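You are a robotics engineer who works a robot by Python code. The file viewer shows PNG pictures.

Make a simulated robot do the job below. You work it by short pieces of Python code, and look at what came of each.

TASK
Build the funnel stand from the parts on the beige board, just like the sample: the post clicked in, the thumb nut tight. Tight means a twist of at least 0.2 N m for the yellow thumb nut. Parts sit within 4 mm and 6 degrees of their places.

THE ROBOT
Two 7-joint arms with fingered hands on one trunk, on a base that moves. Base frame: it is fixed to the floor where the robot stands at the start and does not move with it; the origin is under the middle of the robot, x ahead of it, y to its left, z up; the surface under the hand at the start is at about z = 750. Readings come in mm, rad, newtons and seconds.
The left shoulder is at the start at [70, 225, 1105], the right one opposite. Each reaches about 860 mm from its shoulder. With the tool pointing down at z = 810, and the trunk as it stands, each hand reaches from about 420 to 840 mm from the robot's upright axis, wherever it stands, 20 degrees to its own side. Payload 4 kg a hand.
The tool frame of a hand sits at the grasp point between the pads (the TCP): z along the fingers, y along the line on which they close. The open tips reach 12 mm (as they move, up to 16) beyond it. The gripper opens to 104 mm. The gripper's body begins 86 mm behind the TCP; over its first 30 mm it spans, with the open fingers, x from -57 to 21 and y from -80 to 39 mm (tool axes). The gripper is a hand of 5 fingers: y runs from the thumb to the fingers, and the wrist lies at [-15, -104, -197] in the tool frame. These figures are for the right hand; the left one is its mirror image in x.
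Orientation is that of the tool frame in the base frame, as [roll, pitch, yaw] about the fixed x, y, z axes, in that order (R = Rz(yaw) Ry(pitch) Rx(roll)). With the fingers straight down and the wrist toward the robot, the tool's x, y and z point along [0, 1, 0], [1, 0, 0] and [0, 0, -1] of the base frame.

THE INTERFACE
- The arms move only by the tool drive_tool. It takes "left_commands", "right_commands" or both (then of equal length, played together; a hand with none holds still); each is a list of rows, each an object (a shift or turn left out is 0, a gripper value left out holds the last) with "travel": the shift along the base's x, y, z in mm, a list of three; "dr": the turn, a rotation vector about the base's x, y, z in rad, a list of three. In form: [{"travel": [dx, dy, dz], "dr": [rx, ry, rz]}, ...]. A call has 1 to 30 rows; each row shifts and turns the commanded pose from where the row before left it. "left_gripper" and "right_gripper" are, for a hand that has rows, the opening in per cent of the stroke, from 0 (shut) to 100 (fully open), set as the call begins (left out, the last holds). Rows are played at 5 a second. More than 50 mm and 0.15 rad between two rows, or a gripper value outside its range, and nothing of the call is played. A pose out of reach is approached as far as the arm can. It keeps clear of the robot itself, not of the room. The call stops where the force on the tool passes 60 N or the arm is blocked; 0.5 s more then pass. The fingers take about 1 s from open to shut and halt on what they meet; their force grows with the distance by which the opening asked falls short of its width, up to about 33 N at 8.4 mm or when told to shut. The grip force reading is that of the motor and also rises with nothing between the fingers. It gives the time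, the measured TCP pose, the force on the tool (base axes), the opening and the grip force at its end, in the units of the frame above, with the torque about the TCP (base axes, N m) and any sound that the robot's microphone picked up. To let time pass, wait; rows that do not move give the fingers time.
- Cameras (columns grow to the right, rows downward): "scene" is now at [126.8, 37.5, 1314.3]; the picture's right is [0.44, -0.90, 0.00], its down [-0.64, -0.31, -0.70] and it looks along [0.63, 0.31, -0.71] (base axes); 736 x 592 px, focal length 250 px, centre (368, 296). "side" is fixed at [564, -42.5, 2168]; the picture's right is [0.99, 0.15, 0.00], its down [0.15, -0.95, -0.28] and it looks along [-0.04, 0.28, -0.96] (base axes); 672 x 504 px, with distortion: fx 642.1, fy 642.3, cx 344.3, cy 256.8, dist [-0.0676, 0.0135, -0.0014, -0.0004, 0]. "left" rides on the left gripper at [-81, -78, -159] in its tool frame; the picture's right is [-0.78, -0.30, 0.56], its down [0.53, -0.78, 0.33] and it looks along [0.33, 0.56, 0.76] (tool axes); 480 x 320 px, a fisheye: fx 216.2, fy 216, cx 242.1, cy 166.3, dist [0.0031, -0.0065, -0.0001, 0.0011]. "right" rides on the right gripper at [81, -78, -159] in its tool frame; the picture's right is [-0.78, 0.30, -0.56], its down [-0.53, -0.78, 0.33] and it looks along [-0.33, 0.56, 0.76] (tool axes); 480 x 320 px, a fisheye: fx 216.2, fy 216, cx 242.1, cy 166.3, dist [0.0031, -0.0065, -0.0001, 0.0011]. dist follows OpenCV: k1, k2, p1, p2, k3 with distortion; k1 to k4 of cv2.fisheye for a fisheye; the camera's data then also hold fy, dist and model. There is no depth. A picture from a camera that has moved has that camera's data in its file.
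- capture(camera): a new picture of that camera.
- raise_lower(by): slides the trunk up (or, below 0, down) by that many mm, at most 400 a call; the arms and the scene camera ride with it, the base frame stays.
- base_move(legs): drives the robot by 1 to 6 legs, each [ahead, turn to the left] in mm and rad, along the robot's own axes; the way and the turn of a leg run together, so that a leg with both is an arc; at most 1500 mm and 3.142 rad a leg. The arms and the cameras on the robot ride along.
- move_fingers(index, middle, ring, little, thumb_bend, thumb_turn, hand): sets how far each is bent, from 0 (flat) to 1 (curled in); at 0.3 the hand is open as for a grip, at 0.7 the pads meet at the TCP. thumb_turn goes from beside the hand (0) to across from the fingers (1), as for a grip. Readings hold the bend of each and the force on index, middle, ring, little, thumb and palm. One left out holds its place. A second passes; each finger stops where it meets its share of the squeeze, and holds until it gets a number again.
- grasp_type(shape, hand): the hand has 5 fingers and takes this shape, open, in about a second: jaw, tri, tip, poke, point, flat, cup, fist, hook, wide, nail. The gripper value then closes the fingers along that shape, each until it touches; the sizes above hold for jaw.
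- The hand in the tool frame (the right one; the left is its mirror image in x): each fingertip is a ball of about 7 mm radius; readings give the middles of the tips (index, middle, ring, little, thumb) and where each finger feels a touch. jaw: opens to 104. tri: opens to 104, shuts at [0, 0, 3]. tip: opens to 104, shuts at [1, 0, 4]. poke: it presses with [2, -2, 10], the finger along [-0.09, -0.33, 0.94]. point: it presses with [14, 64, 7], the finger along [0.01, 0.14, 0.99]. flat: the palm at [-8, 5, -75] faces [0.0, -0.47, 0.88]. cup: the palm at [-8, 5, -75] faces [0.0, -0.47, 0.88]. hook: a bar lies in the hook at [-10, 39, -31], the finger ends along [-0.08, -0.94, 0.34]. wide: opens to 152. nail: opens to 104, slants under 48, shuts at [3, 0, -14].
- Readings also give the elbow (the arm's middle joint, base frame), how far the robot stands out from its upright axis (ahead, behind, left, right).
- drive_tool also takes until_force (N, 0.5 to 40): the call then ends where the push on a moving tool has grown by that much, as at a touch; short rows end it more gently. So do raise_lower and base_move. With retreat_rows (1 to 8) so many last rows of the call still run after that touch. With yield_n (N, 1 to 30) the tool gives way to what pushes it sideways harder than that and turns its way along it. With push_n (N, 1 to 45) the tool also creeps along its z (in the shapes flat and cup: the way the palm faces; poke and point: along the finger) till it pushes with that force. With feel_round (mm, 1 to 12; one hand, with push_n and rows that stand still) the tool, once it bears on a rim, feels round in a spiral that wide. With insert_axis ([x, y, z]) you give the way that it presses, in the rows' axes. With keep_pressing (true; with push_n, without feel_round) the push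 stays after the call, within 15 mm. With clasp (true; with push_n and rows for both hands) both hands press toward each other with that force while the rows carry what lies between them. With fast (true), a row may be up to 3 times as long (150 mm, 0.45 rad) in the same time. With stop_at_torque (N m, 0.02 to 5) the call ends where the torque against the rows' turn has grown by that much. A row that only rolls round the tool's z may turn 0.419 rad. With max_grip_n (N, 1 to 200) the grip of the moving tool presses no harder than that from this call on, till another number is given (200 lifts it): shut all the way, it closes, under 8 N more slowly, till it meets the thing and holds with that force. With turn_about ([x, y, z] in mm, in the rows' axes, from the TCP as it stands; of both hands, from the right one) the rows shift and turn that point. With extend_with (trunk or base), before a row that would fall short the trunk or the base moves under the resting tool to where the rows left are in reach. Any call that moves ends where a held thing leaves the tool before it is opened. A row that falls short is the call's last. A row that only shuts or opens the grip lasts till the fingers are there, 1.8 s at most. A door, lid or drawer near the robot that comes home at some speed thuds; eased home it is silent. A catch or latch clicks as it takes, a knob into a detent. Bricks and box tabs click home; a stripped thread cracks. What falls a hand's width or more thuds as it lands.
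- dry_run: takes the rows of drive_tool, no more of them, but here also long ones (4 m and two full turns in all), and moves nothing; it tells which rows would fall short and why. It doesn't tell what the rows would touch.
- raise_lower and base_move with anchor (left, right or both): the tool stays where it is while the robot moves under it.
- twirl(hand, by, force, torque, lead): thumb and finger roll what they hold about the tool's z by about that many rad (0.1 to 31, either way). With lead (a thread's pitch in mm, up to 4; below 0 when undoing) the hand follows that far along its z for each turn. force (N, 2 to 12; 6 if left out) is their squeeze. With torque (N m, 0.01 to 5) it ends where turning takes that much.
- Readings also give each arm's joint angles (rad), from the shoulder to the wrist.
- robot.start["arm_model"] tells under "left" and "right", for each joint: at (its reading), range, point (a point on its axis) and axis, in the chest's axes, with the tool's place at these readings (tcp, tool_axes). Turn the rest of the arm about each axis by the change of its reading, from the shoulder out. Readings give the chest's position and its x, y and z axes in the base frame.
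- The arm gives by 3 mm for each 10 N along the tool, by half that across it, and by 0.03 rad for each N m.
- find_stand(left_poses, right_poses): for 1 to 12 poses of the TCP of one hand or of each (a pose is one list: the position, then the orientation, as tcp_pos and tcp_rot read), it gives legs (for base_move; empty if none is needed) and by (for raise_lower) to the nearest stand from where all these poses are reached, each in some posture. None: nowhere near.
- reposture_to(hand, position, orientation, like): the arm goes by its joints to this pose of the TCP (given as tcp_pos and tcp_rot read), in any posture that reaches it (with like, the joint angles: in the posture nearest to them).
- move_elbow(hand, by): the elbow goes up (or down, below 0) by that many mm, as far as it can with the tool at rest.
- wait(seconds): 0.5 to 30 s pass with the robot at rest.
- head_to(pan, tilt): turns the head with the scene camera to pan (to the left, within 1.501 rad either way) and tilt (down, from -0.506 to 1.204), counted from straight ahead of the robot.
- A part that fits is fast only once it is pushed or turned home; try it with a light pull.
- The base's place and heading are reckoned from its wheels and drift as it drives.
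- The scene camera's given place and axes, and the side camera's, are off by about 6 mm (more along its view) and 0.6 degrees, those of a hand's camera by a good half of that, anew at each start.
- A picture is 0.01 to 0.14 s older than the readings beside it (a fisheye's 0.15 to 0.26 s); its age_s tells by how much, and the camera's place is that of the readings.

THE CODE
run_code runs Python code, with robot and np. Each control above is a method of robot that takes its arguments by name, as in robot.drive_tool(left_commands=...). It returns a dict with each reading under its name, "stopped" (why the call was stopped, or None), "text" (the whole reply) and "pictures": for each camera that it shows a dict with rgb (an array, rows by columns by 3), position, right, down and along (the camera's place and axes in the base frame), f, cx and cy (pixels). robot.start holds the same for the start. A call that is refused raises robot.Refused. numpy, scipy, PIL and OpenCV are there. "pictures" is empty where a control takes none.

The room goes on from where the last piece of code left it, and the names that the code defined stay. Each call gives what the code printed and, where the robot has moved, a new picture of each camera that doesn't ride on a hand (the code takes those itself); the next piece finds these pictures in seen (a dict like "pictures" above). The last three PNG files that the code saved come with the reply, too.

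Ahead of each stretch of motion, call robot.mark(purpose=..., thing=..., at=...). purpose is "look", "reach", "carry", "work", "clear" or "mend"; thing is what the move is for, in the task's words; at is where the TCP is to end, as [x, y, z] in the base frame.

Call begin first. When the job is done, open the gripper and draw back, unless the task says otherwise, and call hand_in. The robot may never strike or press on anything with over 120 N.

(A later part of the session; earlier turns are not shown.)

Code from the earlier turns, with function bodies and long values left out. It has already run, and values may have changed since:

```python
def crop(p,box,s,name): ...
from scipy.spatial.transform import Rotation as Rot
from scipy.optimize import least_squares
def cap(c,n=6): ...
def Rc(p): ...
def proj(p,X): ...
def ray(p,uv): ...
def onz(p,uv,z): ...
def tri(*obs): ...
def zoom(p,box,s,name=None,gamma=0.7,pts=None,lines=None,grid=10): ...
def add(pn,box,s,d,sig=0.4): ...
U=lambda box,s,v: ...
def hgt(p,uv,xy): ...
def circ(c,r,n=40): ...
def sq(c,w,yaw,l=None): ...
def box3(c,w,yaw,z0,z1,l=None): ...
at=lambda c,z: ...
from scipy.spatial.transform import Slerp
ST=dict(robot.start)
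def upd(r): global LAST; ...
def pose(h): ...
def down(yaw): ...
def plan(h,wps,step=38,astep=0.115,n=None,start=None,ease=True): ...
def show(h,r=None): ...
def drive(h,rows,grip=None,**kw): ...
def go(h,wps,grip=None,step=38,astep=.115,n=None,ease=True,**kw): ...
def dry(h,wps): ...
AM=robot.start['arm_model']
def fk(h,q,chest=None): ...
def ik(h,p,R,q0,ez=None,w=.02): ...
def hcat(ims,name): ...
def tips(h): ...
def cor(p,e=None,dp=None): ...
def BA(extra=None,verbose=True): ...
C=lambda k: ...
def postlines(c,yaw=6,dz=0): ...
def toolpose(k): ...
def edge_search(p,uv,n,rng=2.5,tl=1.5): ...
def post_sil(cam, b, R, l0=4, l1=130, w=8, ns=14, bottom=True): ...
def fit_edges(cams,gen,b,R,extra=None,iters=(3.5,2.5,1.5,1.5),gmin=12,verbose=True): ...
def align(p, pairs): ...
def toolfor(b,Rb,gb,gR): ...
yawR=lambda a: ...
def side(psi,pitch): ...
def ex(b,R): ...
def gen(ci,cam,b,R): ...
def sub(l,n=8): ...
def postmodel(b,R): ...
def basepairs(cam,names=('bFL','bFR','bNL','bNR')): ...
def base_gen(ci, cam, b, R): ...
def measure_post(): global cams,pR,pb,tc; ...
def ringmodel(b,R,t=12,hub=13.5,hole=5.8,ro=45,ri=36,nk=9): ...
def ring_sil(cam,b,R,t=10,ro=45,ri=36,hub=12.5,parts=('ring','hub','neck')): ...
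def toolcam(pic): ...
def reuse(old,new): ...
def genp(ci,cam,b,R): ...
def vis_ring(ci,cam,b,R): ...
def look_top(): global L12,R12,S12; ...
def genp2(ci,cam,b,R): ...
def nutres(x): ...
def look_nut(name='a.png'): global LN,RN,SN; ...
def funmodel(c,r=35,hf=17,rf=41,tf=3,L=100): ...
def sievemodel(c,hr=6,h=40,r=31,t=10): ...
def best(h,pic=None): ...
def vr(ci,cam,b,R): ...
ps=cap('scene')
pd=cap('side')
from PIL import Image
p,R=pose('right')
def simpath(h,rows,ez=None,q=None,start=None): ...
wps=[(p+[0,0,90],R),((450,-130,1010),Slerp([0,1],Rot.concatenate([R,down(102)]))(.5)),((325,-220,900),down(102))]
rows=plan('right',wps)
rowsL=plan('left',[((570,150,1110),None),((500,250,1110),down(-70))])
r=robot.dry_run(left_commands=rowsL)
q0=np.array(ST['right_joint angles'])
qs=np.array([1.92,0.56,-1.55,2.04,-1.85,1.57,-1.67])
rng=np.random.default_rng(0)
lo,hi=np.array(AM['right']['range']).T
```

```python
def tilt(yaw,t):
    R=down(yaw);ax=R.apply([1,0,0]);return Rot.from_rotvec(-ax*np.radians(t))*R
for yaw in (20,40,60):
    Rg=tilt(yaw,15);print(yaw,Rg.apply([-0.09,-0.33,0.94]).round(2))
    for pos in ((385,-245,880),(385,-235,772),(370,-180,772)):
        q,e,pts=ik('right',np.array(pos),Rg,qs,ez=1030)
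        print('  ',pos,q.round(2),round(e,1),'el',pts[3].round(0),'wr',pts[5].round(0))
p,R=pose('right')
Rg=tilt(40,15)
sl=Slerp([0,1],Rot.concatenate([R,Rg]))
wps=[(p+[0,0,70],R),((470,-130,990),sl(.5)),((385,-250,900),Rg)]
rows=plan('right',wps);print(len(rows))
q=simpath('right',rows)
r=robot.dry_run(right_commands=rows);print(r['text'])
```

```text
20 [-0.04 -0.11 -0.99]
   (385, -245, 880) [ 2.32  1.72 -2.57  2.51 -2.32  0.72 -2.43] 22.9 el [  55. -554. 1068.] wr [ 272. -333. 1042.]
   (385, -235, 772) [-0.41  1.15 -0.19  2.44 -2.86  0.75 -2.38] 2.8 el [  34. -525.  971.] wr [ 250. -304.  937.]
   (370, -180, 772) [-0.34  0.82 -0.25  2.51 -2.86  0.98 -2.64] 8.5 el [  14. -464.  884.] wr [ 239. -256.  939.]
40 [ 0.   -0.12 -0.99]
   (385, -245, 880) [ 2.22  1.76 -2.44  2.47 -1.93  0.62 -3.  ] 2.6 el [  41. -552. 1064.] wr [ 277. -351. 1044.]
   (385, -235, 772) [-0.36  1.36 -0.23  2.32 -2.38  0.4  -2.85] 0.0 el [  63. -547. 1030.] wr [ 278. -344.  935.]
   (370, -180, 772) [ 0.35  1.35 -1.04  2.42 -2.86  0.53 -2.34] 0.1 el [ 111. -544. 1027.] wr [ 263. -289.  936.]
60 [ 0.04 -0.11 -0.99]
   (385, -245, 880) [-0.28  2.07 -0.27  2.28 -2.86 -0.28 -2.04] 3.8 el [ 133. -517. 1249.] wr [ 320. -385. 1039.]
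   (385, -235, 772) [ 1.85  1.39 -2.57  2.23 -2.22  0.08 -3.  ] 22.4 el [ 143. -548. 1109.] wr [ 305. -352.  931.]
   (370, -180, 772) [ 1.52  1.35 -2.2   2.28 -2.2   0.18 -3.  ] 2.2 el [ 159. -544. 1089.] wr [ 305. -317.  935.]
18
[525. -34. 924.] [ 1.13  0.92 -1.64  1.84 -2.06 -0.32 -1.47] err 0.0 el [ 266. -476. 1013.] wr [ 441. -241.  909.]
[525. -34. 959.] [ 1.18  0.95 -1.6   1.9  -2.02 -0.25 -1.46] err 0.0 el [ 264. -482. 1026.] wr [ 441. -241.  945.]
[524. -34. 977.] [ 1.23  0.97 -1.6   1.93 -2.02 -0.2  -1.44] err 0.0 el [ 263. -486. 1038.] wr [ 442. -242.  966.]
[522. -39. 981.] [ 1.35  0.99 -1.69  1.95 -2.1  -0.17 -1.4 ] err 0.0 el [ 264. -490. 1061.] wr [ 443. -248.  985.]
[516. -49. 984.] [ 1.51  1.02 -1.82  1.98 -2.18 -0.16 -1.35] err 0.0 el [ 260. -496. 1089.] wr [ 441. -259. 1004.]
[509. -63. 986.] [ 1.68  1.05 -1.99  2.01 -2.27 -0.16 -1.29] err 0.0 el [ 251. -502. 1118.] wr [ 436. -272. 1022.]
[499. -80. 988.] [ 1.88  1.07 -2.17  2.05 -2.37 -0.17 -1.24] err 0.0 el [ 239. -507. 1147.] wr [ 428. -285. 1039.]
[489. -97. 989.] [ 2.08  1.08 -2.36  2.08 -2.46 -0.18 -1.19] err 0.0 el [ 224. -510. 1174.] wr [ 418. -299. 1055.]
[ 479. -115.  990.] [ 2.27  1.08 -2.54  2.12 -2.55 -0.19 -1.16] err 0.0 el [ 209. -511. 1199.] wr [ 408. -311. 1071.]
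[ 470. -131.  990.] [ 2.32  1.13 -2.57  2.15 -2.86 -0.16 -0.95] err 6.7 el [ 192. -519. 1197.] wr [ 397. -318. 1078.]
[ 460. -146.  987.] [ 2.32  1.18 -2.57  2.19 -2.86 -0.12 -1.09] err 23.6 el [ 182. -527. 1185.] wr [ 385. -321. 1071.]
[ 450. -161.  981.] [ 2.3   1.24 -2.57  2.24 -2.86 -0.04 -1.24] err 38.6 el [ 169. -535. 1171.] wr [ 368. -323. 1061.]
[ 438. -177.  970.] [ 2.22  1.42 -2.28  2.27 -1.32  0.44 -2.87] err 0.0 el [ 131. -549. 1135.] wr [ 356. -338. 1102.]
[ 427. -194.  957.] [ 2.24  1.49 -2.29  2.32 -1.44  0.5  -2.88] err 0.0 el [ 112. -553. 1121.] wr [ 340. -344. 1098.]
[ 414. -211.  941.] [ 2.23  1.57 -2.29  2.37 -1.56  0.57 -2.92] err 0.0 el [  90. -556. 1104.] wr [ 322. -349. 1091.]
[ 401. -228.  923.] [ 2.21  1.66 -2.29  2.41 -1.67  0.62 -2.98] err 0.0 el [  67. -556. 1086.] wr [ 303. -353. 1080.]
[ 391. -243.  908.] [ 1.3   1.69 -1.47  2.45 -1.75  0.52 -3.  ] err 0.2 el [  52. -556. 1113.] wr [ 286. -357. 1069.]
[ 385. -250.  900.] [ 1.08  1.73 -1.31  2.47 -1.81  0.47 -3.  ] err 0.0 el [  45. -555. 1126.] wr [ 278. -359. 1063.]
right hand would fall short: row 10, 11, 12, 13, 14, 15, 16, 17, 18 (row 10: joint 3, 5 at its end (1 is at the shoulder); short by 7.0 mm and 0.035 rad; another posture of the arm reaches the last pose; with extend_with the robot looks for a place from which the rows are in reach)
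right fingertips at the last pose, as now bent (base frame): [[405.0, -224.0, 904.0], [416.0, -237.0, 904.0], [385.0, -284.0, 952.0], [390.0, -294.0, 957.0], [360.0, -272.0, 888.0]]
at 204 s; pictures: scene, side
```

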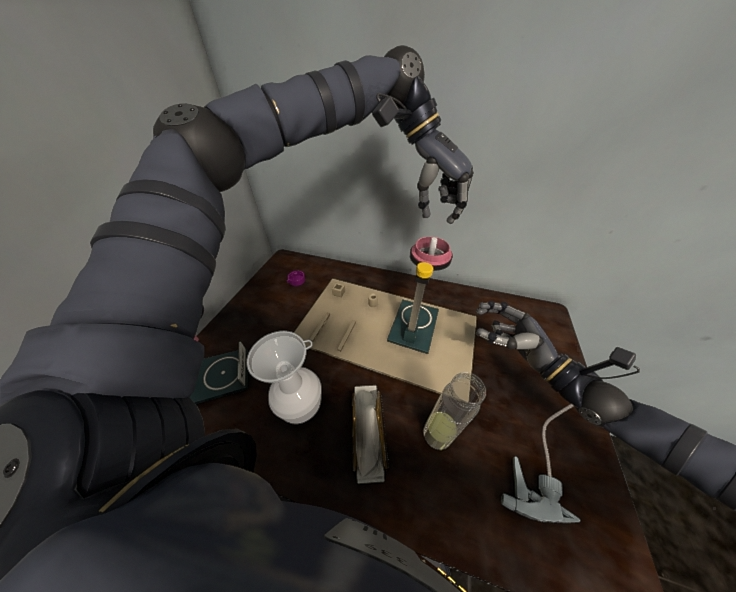

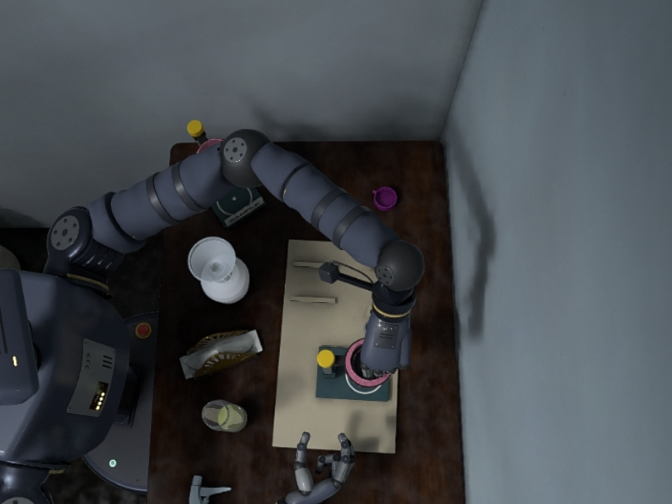

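```python
for psi,pit in ((96,0),(96,20),(96,35),(110,0),(110,20),(110,35),(125,0),(125,20),(125,35)):
    print(psi,pit)
    for pos,dp in (((435,-260,960),0),((435,-250,845),0),((430,-210,840),0),((408,-158,840),15)):
        q,e,pts=ik('right',np.array(pos),side(psi+dp,pit),q0,ez=1000)
        print('  ',pos,q.round(2),round(e,1),'el',pts[3].round(0),'wr',pts[5].round(0))
box=(480,380,610,555)
hcat([zoom(C('S0'),box,5),zoom(cor(ps),box,5)],'cmp.png')
```

```text
96 0
   (435, -260, 960) [-0.2   1.51 -0.28  1.91 -2.86 -0.75 -0.65] 1.3 el [  85. -555. 1076.] wr [ 351. -467.  943.]
   (435, -250, 845) [ 0.32  1.31 -1.    1.68 -2.86 -0.84 -0.87] 0.2 el [ 114. -540. 1012.] wr [ 352. -457.  830.]
   (430, -210, 840) [ 0.34  1.27 -1.03  1.77 -2.83 -0.73 -0.94] 0.0 el [ 119. -535. 1000.] wr [ 347. -417.  825.]
   (408, -158, 840) [ 0.87  1.18 -1.62  1.73 -2.86 -0.84 -0.91] 0.2 el [ 180. -523. 1013.] wr [ 381. -379.  825.]
96 20
   (435, -260, 960) [-0.08  1.76 -0.39  2.01 -2.86 -0.59 -0.74] 2.9 el [  94. -551. 1160.] wr [ 350. -460. 1010.]
   (435, -250, 845) [ 1.27  1.46 -1.94  1.86 -2.86 -0.57 -0.98] 1.4 el [ 123. -551. 1082.] wr [ 350. -450.  897.]
   (430, -210, 840) [ 0.95  1.42 -1.62  1.95 -2.86 -0.44 -1.02] 1.1 el [ 127. -549. 1064.] wr [ 345. -410.  892.]
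   (408, -158, 840) [ 1.46  1.24 -2.17  1.91 -2.86 -0.56 -1.02] 1.4 el [ 191. -533. 1082.] wr [ 378. -373.  892.]
96 35
   (435, -260, 960) [-0.1   1.96 -0.35  2.1  -2.86 -0.44 -0.78] 4.1 el [ 102. -534. 1222.] wr [ 347. -441. 1056.]
   (435, -250, 845) [ 1.92  1.45 -2.57  1.98 -2.86 -0.34 -1.09] 16.3 el [ 126. -552. 1108.] wr [ 345. -428.  926.]
   (430, -210, 840) [ 1.91  1.4  -2.55  2.08 -2.86 -0.2  -1.06] 2.3 el [ 141. -549. 1113.] wr [ 342. -390.  938.]
   (408, -158, 840) [ 1.88  1.2  -2.54  2.05 -2.86 -0.32 -1.09] 2.4 el [ 199. -529. 1130.] wr [ 370. -354.  938.]
110 0
   (435, -260, 960) [ 1.62  1.4  -2.14  1.71 -2.86 -1.04 -0.62] 1.6 el [ 144. -548. 1098.] wr [ 404. -481.  943.]
   (435, -250, 845) [ 1.    1.23 -1.73  1.49 -2.86 -1.1  -0.82] 0.5 el [ 178. -530. 1033.] wr [ 404. -471.  829.]
   (430, -210, 840) [ 0.94  1.2  -1.67  1.58 -2.86 -0.99 -0.85] 0.3 el [ 180. -526. 1023.] wr [ 399. -431.  825.]
   (408, -158, 840) [ 1.22  1.03 -2.01  1.55 -2.86 -1.09 -0.86] 0.5 el [ 242. -500. 1035.] wr [ 435. -379.  824.]
110 20
   (435, -260, 960) [ 2.04  1.32 -2.57  1.73 -2.86 -0.95 -0.78] 33.9 el [ 160. -543. 1132.] wr [ 418. -474.  972.]
   (435, -250, 845) [ 1.7   1.27 -2.43  1.67 -2.86 -0.85 -0.97] 1.6 el [ 183. -536. 1105.] wr [ 402. -465.  896.]
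   (430, -210, 840) [ 1.58  1.25 -2.3   1.77 -2.86 -0.73 -0.99] 1.5 el [ 188. -534. 1094.] wr [ 397. -425.  891.]
   (408, -158, 840) [ 1.66  1.05 -2.41  1.73 -2.86 -0.83 -1.01] 1.6 el [ 249. -504. 1106.] wr [ 431. -374.  891.]
110 35
   (435, -260, 960) [ 2.06  1.3  -2.57  1.75 -2.86 -0.84 -0.93] 69.2 el [ 166. -541. 1137.] wr [ 422. -462.  979.]
   (435, -250, 845) [ 1.86  1.27 -2.57  1.77 -2.86 -0.66 -1.11] 25.2 el [ 180. -537. 1121.] wr [ 395. -447.  915.]
   (430, -210, 840) [ 1.88  1.24 -2.57  1.89 -2.86 -0.5  -1.1 ] 13.4 el [ 189. -534. 1126.] wr [ 388. -405.  925.]
   (408, -158, 840) [ 1.86  1.03 -2.57  1.87 -2.86 -0.61 -1.13] 12.3 el [ 247. -504. 1140.] wr [ 419. -358.  927.]
125 0
   (435, -260, 960) [ 1.72  1.2  -2.3   1.5  -2.86 -1.33 -0.61] 1.7 el [ 206. -527. 1112.] wr [ 463. -481.  943.]
   (435, -250, 845) [ 1.28  1.05 -2.08  1.27 -2.86 -1.39 -0.79] 0.7 el [ 241. -502. 1044.] wr [ 463. -471.  829.]
   (430, -210, 840) [ 1.26  1.03 -2.05  1.37 -2.86 -1.27 -0.81] 0.6 el [ 244. -499. 1040.] wr [ 458. -431.  824.]
   (408, -158, 840) [ 1.37  0.83 -2.23  1.35 -2.86 -1.36 -0.84] 0.7 el [ 298. -459. 1048.] wr [ 492. -365.  824.]
125 20
   (435, -260, 960) [ 1.98  1.12 -2.57  1.53 -2.86 -1.24 -0.79] 28.9 el [ 217. -519. 1151.] wr [ 473. -477.  980.]
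   (435, -250, 845) [ 1.73  1.05 -2.54  1.47 -2.86 -1.14 -0.99] 1.7 el [ 244. -507. 1117.] wr [ 459. -466.  896.]
   (430, -210, 840) [ 1.69  1.04 -2.47  1.56 -2.86 -1.02 -0.99] 1.7 el [ 249. -504. 1111.] wr [ 454. -426.  891.]
   (408, -158, 840) [ 1.7   0.83 -2.52  1.54 -2.86 -1.11 -1.03] 1.8 el [ 303. -461. 1120.] wr [ 487. -361.  891.]
125 35
   (435, -260, 960) [ 2.    1.1  -2.57  1.53 -2.86 -1.17 -0.93] 64.7 el [ 222. -515. 1156.] wr [ 480. -469.  989.]
   (435, -250, 845) [ 1.79  1.07 -2.57  1.54 -2.86 -0.99 -1.14] 32.2 el [ 238. -510. 1126.] wr [ 452. -456.  907.]
   (430, -210, 840) [ 1.82  1.05 -2.57  1.67 -2.86 -0.82 -1.13] 23.1 el [ 243. -507. 1132.] wr [ 443. -412.  914.]
   (408, -158, 840) [ 1.8   0.85 -2.57  1.66 -2.86 -0.91 -1.17] 23.9 el [ 294. -467. 1141.] wr [ 473. -350.  915.]
at 204 s; pictures: cmp.png
```

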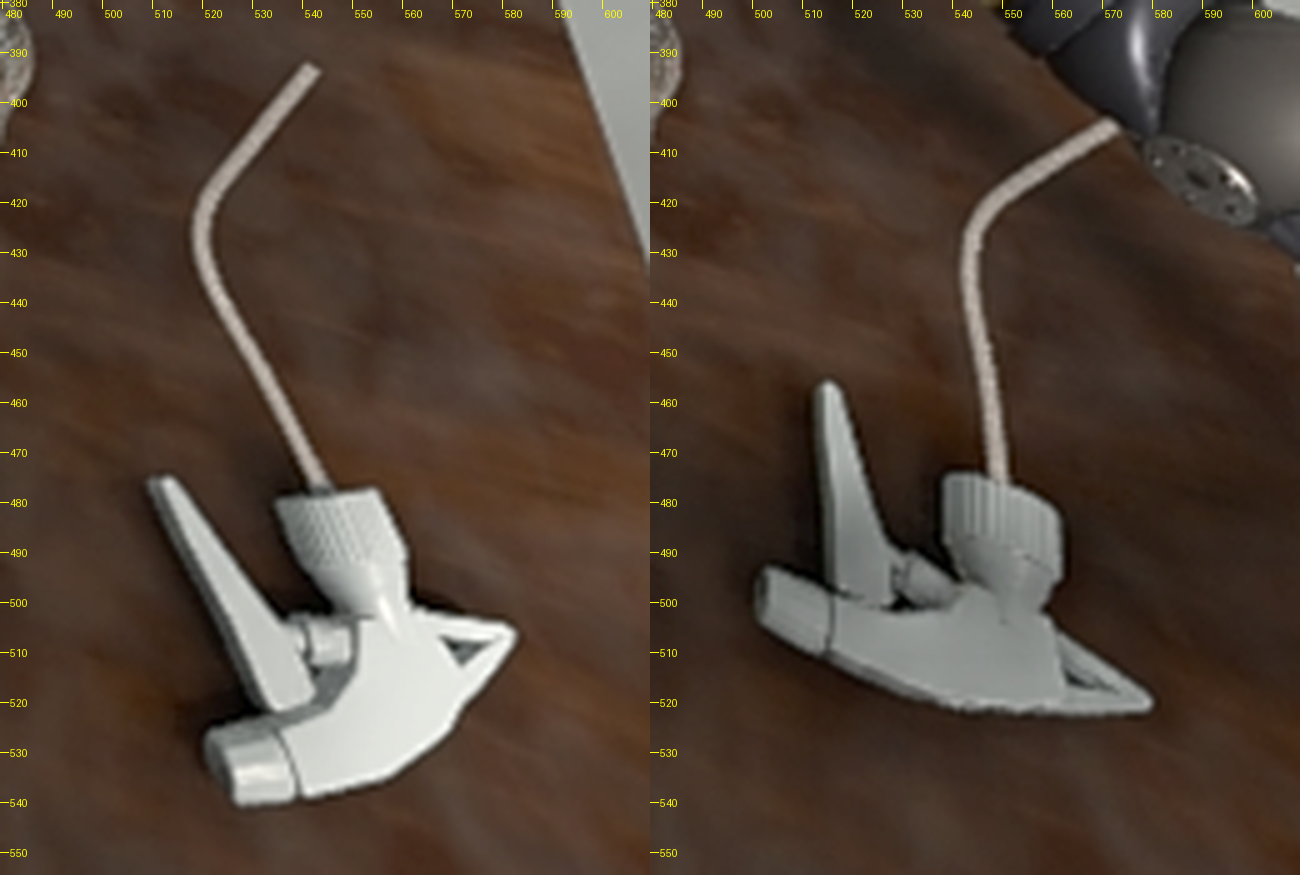

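```python
robot.mark(purpose='clear',thing='funnel stand',at=[515,215,1135])
r=go('left',[((575,135,1115),None),((515,215,1135),down(-80))],grip=100)
p,R=pose('right')
robot.mark(purpose='mend',thing='spray head turned by the forearm',at=[500,-110,985])
wps=[(p+[0,0,55],R),((500,-110,985),side(92,0))]
rows=plan('right',wps);simpath('right',rows)
d=robot.dry_run(right_commands=rows);print(d['text'])
if 'every row' in d['text']:
    r=drive('right',rows)
ps2=cor(cap('scene'));pr2=cor(cap('right'));pd2=cor(cap('side'))
box=(480,380,610,555)
hcat([zoom(cor(ps),box,5),zoom(ps2,box,5)],'cmp.png')
zoom(pr2,(0,0,480,320),3,'r.png',grid=20)
```

```text
left t 205.5 pos [ 513.3  216.1 1135.2] rpy [ -0.03  -0.06 -79.92] F [0.4, -0.4, 0.0] T [0.0, 0.01, 0.0] w 97.4 gf 0.0 ff [0.0, 0.0, 0.1, 0.0, 0.1, 0.0] elbow [262.8, 467.3, 1227.4] stopped None
    left joints allow a turn about the tool's z of [1.047, -3.491]
[524. -34. 922.] [ 1.14  0.91 -1.65  1.83 -2.07 -0.33 -1.46] err 0.0 el [ 266. -474. 1014.] wr [ 441. -241.  907.]
[524. -34. 949.] [ 1.18  0.94 -1.62  1.88 -2.04 -0.27 -1.45] err 0.0 el [ 263. -479. 1025.] wr [ 441. -241.  935.]
[523. -37. 968.] [ 1.18  0.97 -1.57  1.92 -2.   -0.23 -1.47] err 0.0 el [ 258. -484. 1028.] wr [ 438. -243.  953.]
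[516. -61. 979.] [ 1.19  1.05 -1.57  1.98 -2.   -0.23 -1.46] err 0.0 el [ 238. -501. 1039.] wr [ 425. -264.  964.]
[506. -92. 984.] [ 1.24  1.15 -1.63  2.02 -2.07 -0.27 -1.37] err 0.0 el [ 213. -518. 1056.] wr [ 410. -294.  969.]
[ 500. -110.  985.] [ 1.27  1.21 -1.68  2.04 -2.13 -0.3  -1.3 ] err 0.0 el [ 199. -526. 1065.] wr [ 402. -311.  970.]
every row is in reach
right fingertips at the last pose, as now bent (base frame): [[533.0, -106.0, 992.0], [533.0, -106.0, 975.0], [495.0, -168.0, 959.0], [494.0, -174.0, 948.0], [466.0, -110.0, 984.0]]
right t 207.7 pos [ 500.9 -112.2  983.8] rpy [ 97.55 -89.61 -95.5 ] F [-0.1, -0.5, 0.4] T [-0.02, 0.01, 0.0] w 51.4 gf 0.0 ff [0.1, 0.0, 0.1, 0.1, 0.1, 0.0] elbow [194.9, -525.1, 1066.3] stopped None
    right joints allow a turn about the tool's z of [0.524, -2.443]
at 214 s; pictures: scene, side, cmp.png, r.png
```

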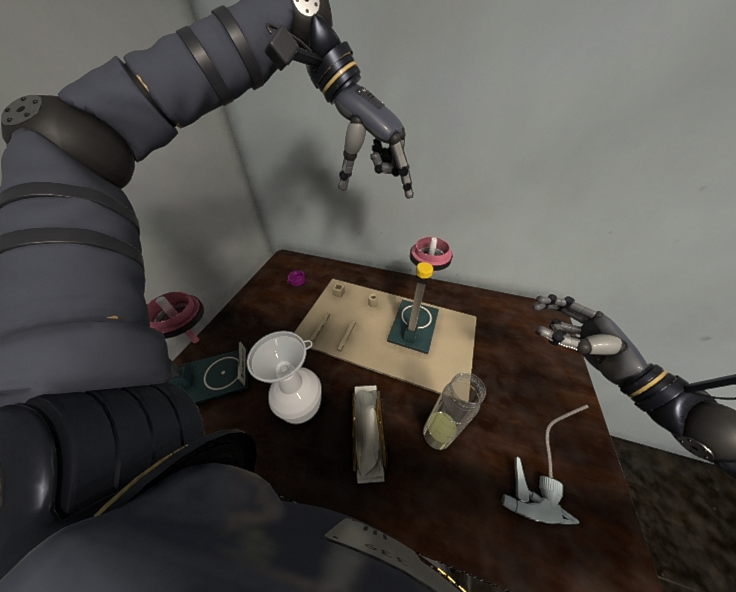

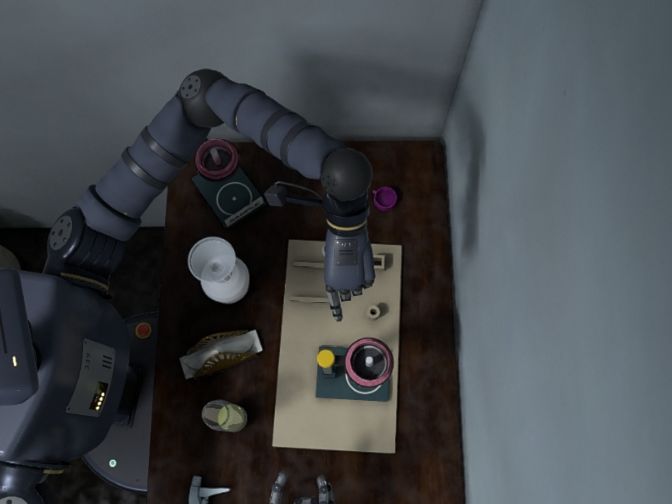

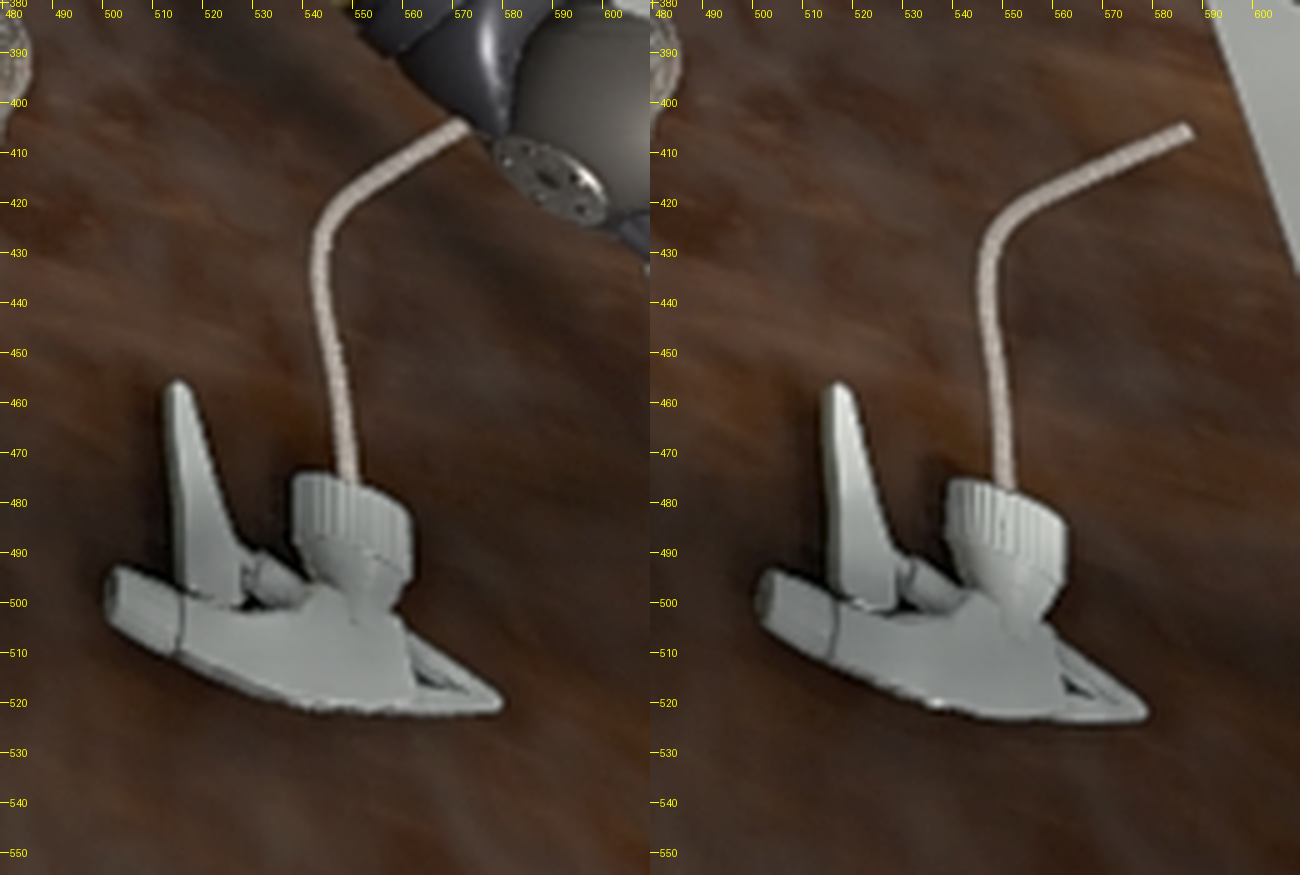

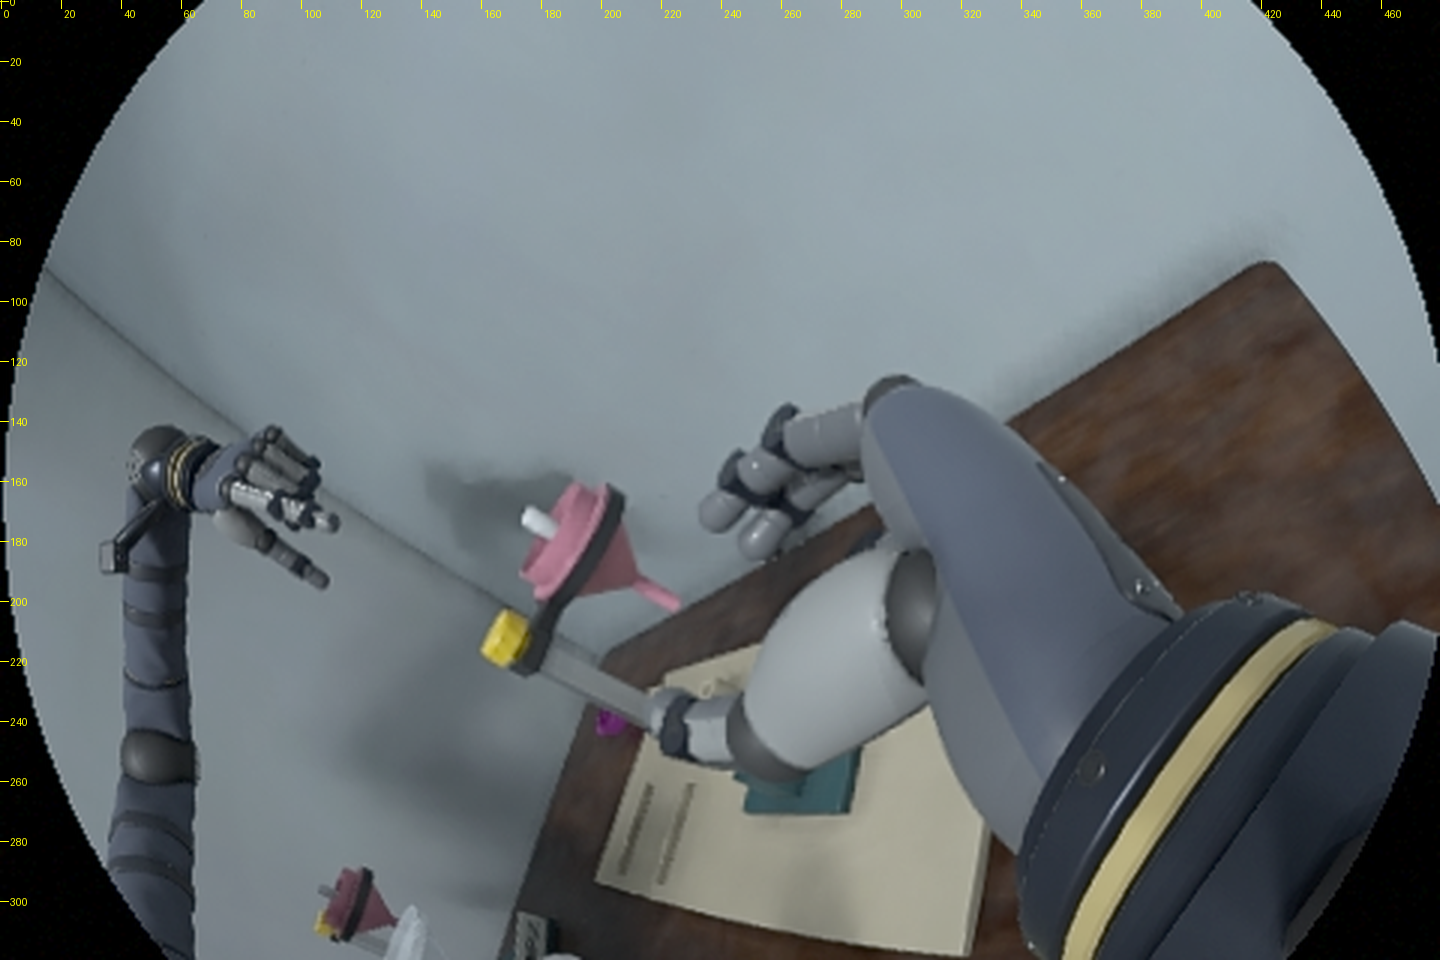

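```python
pl2=cor(cap('left'))
print(proj(pl2,np.array([[430,-225,840],[317,-225,760]])))
zoom(pl2,(0,0,480,320),3,'l.png',grid=20)
box=(490,380,600,550)
hcat([zoom(C('S0'),box,6),zoom(ps2,box,6)],'cmp.png')
b2=(160,455,290,504)
a=zoom(C('D5'),b2,8);b=zoom(pd2,b2,8)
im=Image.new('RGB',(a.width,a.height*2));im.paste(a,(0,0));im.paste(b,(0,a.height));im.save('d.png')
print(ps2['position'],C('S0')['position'])
```

```text
[[297.23  72.56]
 [335.74  73.27]]
[ 125.2    38.73 1314.61] [ 125.18   38.98 1312.87]
at 217 s; pictures: l.png, cmp.png, d.png
```

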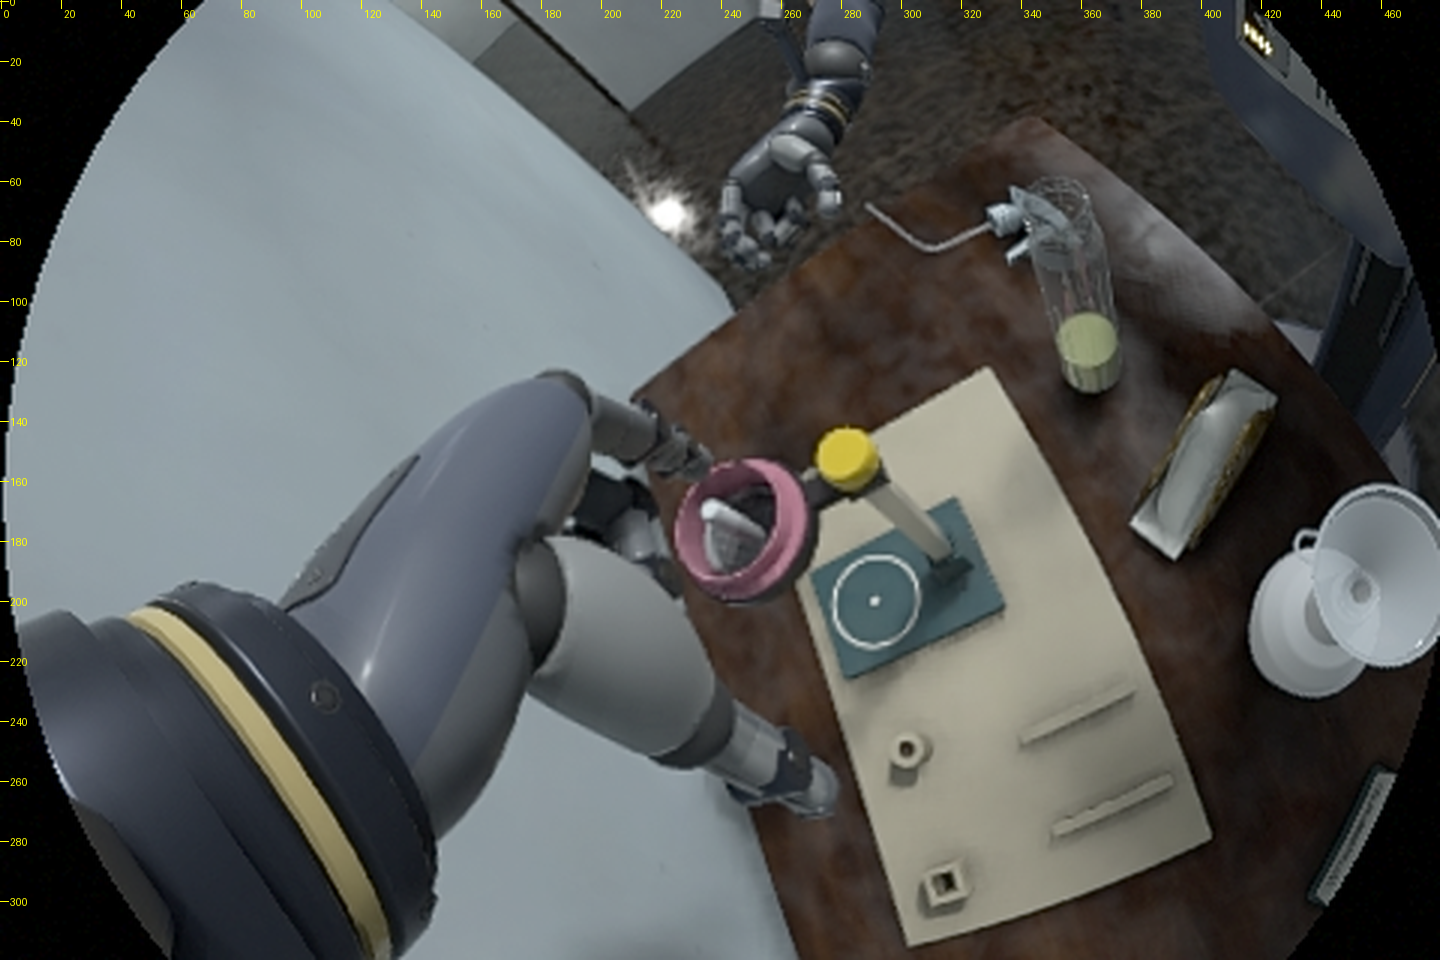

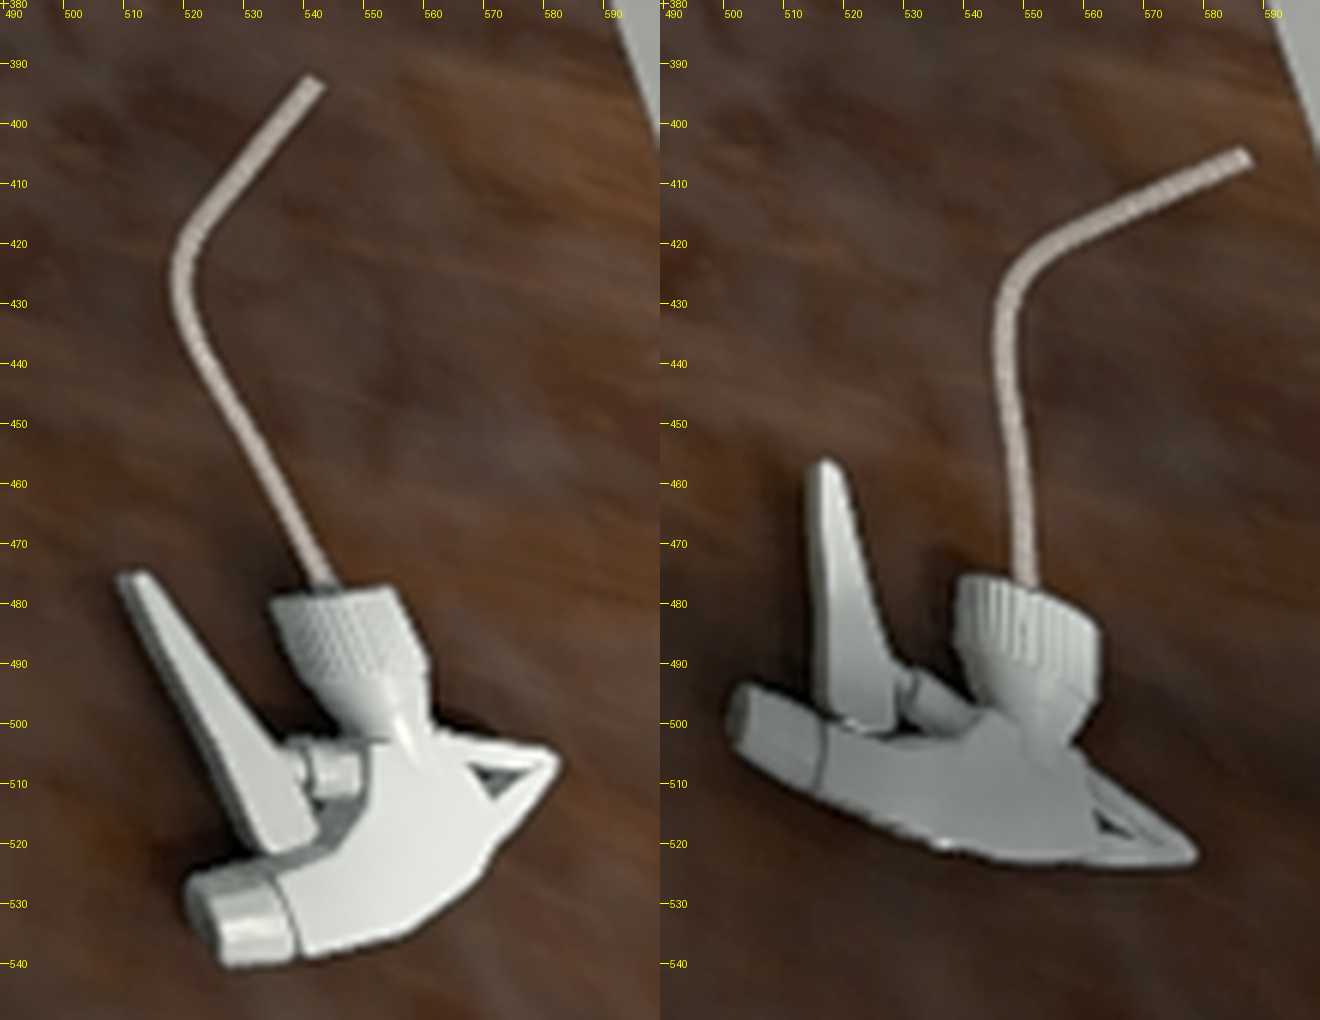

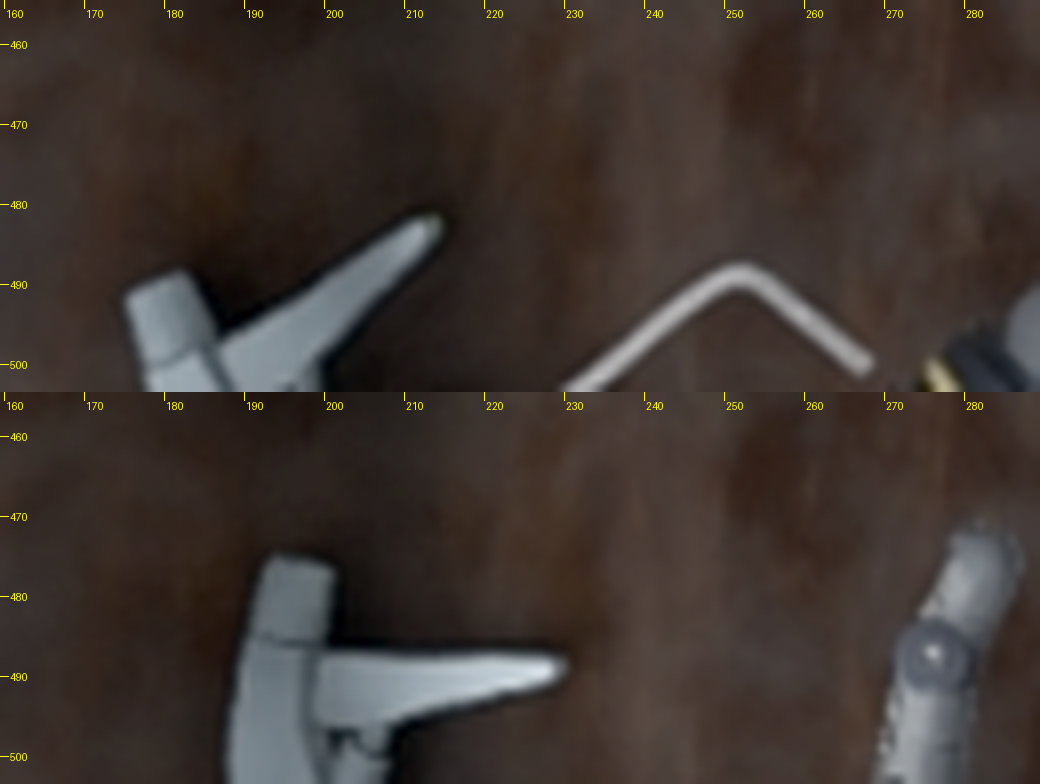

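```python
bl=(280,52,350,96)
zoom(pl2,bl,16,'l.png')
bs=(490,380,600,550)
E,res=tri((ps2,U(bs,6,(1247-660,156))),(pl2,np.array([288.3,68.2])));print('end',E,res)
B,res=tri((ps2,U(bs,6,(1015-660,280))),(pl2,np.array([310.5,82.3])));print('bend',B,res)
T,res=tri((ps2,U(bs,6,(826-660,463))),(pd2,U(b2,8,(562,668-392))));print('trig',T,res)
Eo,res=tri((C('S0'),U(bs,6,(317,80))),(C('D5'),U(b2,8,(868,370))));print('end old',Eo,res)
To,res=tri((C('S0'),U(bs,6,(135,577))),(C('D5'),U(b2,8,(436,222))));print('trig old',To,res)
# rigid fit about vertical from scene pictures
old=[(317,80),(135,577),(558,762),(207,925),(328,590)];new=[(587,156),(166,463),(535,855),(78,712),(367,588)]
z0=[861,767,772,758,770]
def resid(x):
    th,cx,cy=x[:3];r=[]
    for i,(o,n) in enumerate(zip(old,new)):
        X=onz(C('S0'),U(bs,6,o),x[3+i]);Y=yawR(th).apply(X-[cx,cy,0])+[cx,cy,0]
        r+=list(proj(ps2,Y)[0]-U(bs,6,n))+[.15*(x[3+i]-z0[i])]
    return r
s=least_squares(resid,[-33,317,-225]+z0);print(s.x,np.round(s.fun,1))
```

```text
end [ 447.09 -237.93  861.84] [array([-0.2,  0.1]), array([-0.1, -0.1])]
bend [ 410.12 -201.35  803.02] [array([-1.4,  0.6]), array([-0.8, -0.5])]
trig [ 345.84 -164.59  770.96] [array([-0.3, -0.3]), array([-0.2,  0.3])]
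end old [ 436.98 -165.88  861.06] [array([-0., -0.]), array([-0. ,  0.1])]
trig old [ 310.39 -157.34  769.4 ] [array([-0.7, -0.7]), array([-0.4,  0.5])]
[ -32.24  315.78 -224.24  860.31  769.04  767.7   759.84  770.98] [ 0.6 -0.3 -0.1 -0.1  0.3  0.3  0.1 -0.4 -0.6  0.1  0.2  0.3 -0.6  0.3  0.1]
at 217 s; pictures: l.png
```

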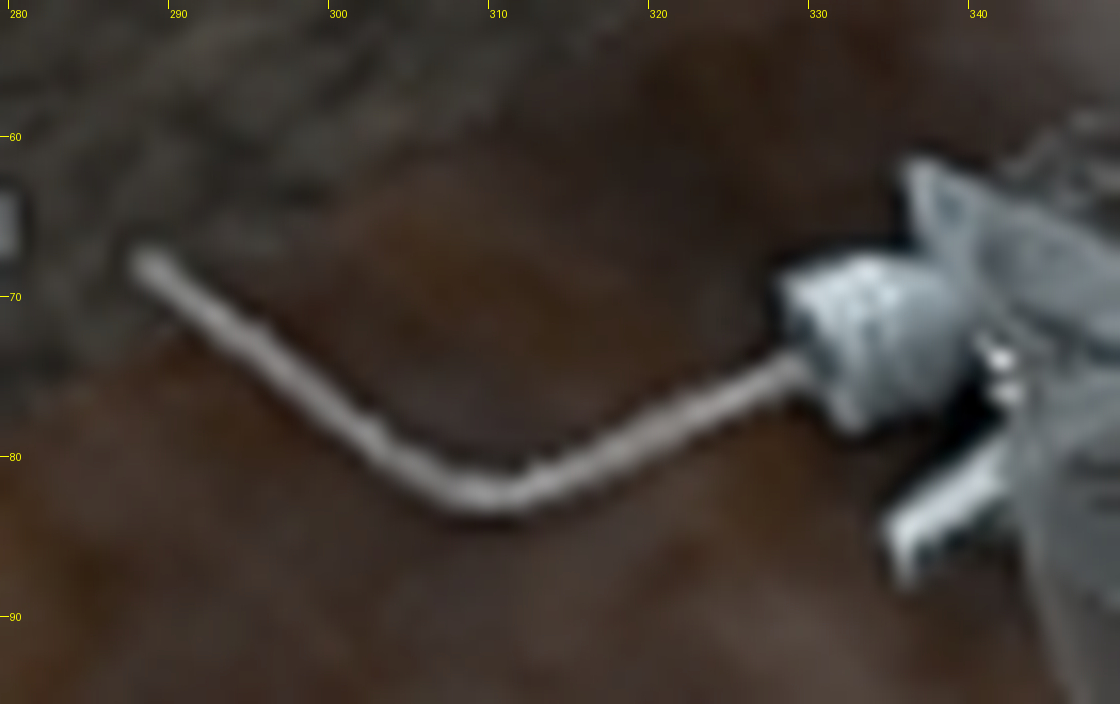

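```python
q0=np.array(ST['right_joint angles']);print(q0)
qa=np.array([0.8,1.32,-0.76,2.28,-1.16,1.33,2.22])
hand=np.array([[x,y,z] for x in(-58,24) for y in(-68,74) for z in(-60,11)]+[[81,-78,-159],[-58,39,-110],[24,39,-110]])
for end in ((335,-240,900),(345,-250,940)):
  for ez in (1080,1130):
    qg,e,pts=ik('right',np.array(end),down(102),qa,ez=ez);print(end,qg.round(2),round(e,1),pts[3].round(0))
    for t in np.linspace(0,1,11):
        P,Q,pts=fk('right',q0+(qg-q0)*t);H=P+Q.apply(hand);A=np.r_[H,[pts[5]]]
        dg=np.min([np.hypot(max(np.hypot(*(a[:2]-[323,-30]))-38,0),max(a[2]-970,0)) for a in A])
        dt=np.min(np.linalg.norm(A-E,axis=1))
        print('   ',P.round(0),'minz',H[:,2].min().round(0),'glass',round(dg),'tube',round(dt),'maxx',H[:,0].max().round(0),'maxy',H[:,1].max().round(0),'wr',pts[5].round(0))
```

```text
[ 1.27  1.21 -1.68  2.04 -2.14 -0.31 -1.28]
(335, -240, 900) [ 1.09  1.39 -1.08  2.21 -1.08  1.28  2.09] 0.0 [ 141. -547. 1080.]
    [ 499. -112.  984.] minz 925.0 glass 92 tube 91 maxx 576.0 maxy -99.0 wr [ 402. -313.  969.]
    [ 521. -126.  985.] minz 894.0 glass 97 tube 87 maxx 599.0 maxy -103.0 wr [ 401. -315.  982.]
    [ 538. -142.  980.] minz 874.0 glass 119 tube 57 maxx 609.0 maxy -109.0 wr [ 400. -317.  994.]
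    [ 549. -159.  968.] minz 867.0 glass 155 tube 38 maxx 601.0 maxy -112.0 wr [ 398. -320. 1007.]
    [ 550. -176.  950.] minz 864.0 glass 159 tube 53 maxx 577.0 maxy -113.0 wr [ 396. -323. 1020.]
    [ 539. -192.  929.] minz 852.0 glass 133 tube 29 maxx 578.0 maxy -114.0 wr [ 393. -326. 1033.]
    [ 516. -205.  909.] minz 838.0 glass 113 tube 36 maxx 560.0 maxy -117.0 wr [ 390. -328. 1046.]
    [ 481. -215.  893.] minz 837.0 glass 102 tube 67 maxx 542.0 maxy -122.0 wr [ 386. -331. 1059.]
    [ 437. -224.  885.] minz 846.0 glass 96 tube 58 maxx 514.0 maxy -130.0 wr [ 382. -334. 1072.]
    [ 387. -232.  887.] minz 865.0 glass 96 tube 54 maxx 467.0 maxy -141.0 wr [ 377. -337. 1085.]
    [ 335. -240.  900.] minz 889.0 glass 98 tube 75 maxx 406.0 maxy -156.0 wr [ 371. -339. 1097.]
(335, -240, 900) [ 2.    1.39 -2.08  2.21 -0.97  1.14  2.  ] 0.0 [ 142. -546. 1130.]
    [ 499. -112.  984.] minz 925.0 glass 92 tube 91 maxx 576.0 maxy -99.0 wr [ 402. -313.  969.]
    [ 519. -126.  984.] minz 894.0 glass 97 tube 87 maxx 597.0 maxy -104.0 wr [ 402. -316.  984.]
    [ 536. -142.  979.] minz 874.0 glass 116 tube 57 maxx 607.0 maxy -110.0 wr [ 401. -319.  998.]
    [ 547. -160.  967.] minz 866.0 glass 150 tube 34 maxx 600.0 maxy -118.0 wr [ 399. -322. 1012.]
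    [ 548. -179.  949.] minz 866.0 glass 165 tube 48 maxx 577.0 maxy -121.0 wr [ 397. -325. 1026.]
    [ 538. -197.  929.] minz 851.0 glass 139 tube 37 maxx 576.0 maxy -123.0 wr [ 394. -328. 1039.]
    [ 515. -212.  909.] minz 836.0 glass 120 tube 25 maxx 560.0 maxy -127.0 wr [ 391. -330. 1052.]
    [ 481. -224.  893.] minz 834.0 glass 107 tube 56 maxx 542.0 maxy -131.0 wr [ 386. -333. 1064.]
    [ 437. -232.  885.] minz 843.0 glass 101 tube 67 maxx 514.0 maxy -138.0 wr [ 382. -335. 1076.]
    [ 387. -237.  887.] minz 863.0 glass 98 tube 58 maxx 467.0 maxy -146.0 wr [ 377. -337. 1087.]
    [ 335. -240.  900.] minz 889.0 glass 98 tube 75 maxx 406.0 maxy -156.0 wr [ 371. -339. 1097.]
(345, -250, 940) [ 1.1   1.37 -0.94  2.16 -1.01  1.41  2.13] 0.0 [ 147. -545. 1080.]
    [ 499. -112.  984.] minz 925.0 glass 92 tube 91 maxx 576.0 maxy -99.0 wr [ 402. -313.  969.]
    [ 525. -127.  989.] minz 897.0 glass 102 tube 92 maxx 603.0 maxy -104.0 wr [ 404. -315.  985.]
    [ 546. -145.  987.] minz 881.0 glass 129 tube 65 maxx 616.0 maxy -111.0 wr [ 405. -318. 1002.]
    [ 559. -164.  979.] minz 879.0 glass 170 tube 49 maxx 611.0 maxy -116.0 wr [ 406. -321. 1019.]
    [ 562. -182.  965.] minz 879.0 glass 170 tube 63 maxx 589.0 maxy -118.0 wr [ 405. -325. 1036.]
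    [ 552. -198.  948.] minz 871.0 glass 145 tube 49 maxx 590.0 maxy -120.0 wr [ 404. -329. 1053.]
    [ 528. -211.  932.] minz 862.0 glass 126 tube 35 maxx 572.0 maxy -123.0 wr [ 401. -333. 1070.]
    [ 493. -222.  921.] minz 865.0 glass 115 tube 57 maxx 555.0 maxy -128.0 wr [ 398. -337. 1087.]
    [ 448. -231.  917.] minz 879.0 glass 110 tube 76 maxx 525.0 maxy -137.0 wr [ 393. -341. 1104.]
    [ 397. -240.  924.] minz 902.0 glass 112 tube 90 maxx 477.0 maxy -149.0 wr [ 388. -345. 1121.]
    [ 345. -250.  940.] minz 929.0 glass 112 tube 100 maxx 416.0 maxy -166.0 wr [ 381. -349. 1137.]
(345, -250, 940) [ 1.96  1.4  -1.89  2.16 -0.91  1.27  2.03] 0.0 [ 142. -547. 1130.]
    [ 499. -112.  984.] minz 925.0 glass 92 tube 91 maxx 576.0 maxy -99.0 wr [ 402. -313.  969.]
    [ 524. -128.  987.] minz 897.0 glass 102 tube 92 maxx 602.0 maxy -106.0 wr [ 404. -317.  987.]
    [ 544. -147.  986.] minz 881.0 glass 127 tube 65 maxx 615.0 maxy -113.0 wr [ 406. -321. 1006.]
    [ 557. -167.  977.] minz 877.0 glass 166 tube 46 maxx 610.0 maxy -124.0 wr [ 406. -325. 1024.]
    [ 560. -187.  964.] minz 881.0 glass 177 tube 57 maxx 588.0 maxy -128.0 wr [ 405. -329. 1041.]
    [ 550. -206.  947.] minz 869.0 glass 153 tube 47 maxx 588.0 maxy -131.0 wr [ 403. -333. 1058.]
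    [ 528. -222.  931.] minz 859.0 glass 134 tube 22 maxx 572.0 maxy -135.0 wr [ 400. -336. 1075.]
    [ 493. -233.  920.] minz 861.0 glass 121 tube 42 maxx 554.0 maxy -140.0 wr [ 397. -340. 1092.]
    [ 449. -241.  916.] minz 875.0 glass 115 tube 65 maxx 525.0 maxy -146.0 wr [ 392. -343. 1107.]
    [ 398. -246.  923.] minz 899.0 glass 114 tube 93 maxx 478.0 maxy -155.0 wr [ 387. -346. 1123.]
    [ 345. -250.  940.] minz 929.0 glass 112 tube 100 maxx 416.0 maxy -166.0 wr [ 381. -349. 1137.]
at 217 s; pictures: none, as the robot has not moved
```

```python
for end,yw in (((360,-235,1000),102),((360,-235,1030),102),((380,-235,1020),102)):
  for ez in (1090,1140):
    qg,e,pts=ik('right',np.array(end),down(yw),qa,ez=ez);out=[]
    for t in np.linspace(0,1,21):
        P,Q,pts=fk('right',q0+(qg-q0)*t);H=P+Q.apply(hand);A=np.r_[H,[pts[5]]]
        dg=np.min([np.hypot(max(np.hypot(*(a[:2]-[323,-30]))-38,0),max(a[2]-970,0)) for a in A])
        out.append([H[:,2].min(),dg,np.min(np.linalg.norm(A-E,axis=1)),-H[:,1].max(),P[2]])
    print(end,qg.round(2),round(e,1),'min z, glass, tube, -maxy, tcpz',np.min(out,0).round(0))
```

```text
(360, -235, 1000) [ 1.33  1.26 -0.98  2.09 -0.94  1.51  2.26] 0.0 min z, glass, tube, -maxy, tcpz [894.  92.  73.  99. 966.]
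(360, -235, 1000) [ 1.9   1.31 -1.64  2.09 -0.83  1.38  2.15] 0.0 min z, glass, tube, -maxy, tcpz [893.  92.  65.  99. 963.]
(360, -235, 1030) [ 1.34  1.22 -0.89  2.06 -0.91  1.59  2.33] 0.0 min z, glass, tube, -maxy, tcpz [900.  92.  83.  99. 984.]
(360, -235, 1030) [ 1.86  1.28 -1.49  2.06 -0.81  1.46  2.21] 0.0 min z, glass, tube, -maxy, tcpz [898.  92.  78.  99. 984.]
(380, -235, 1020) [ 1.37  1.19 -0.96  2.   -0.94  1.58  2.29] 0.0 min z, glass, tube, -maxy, tcpz [896.  92.  81.  99. 978.]
(380, -235, 1020) [ 1.83  1.25 -1.52  2.   -0.83  1.44  2.17] 0.0 min z, glass, tube, -maxy, tcpz [894.  92.  75.  99. 974.]
at 217 s; pictures: none, as the robot has not moved
```

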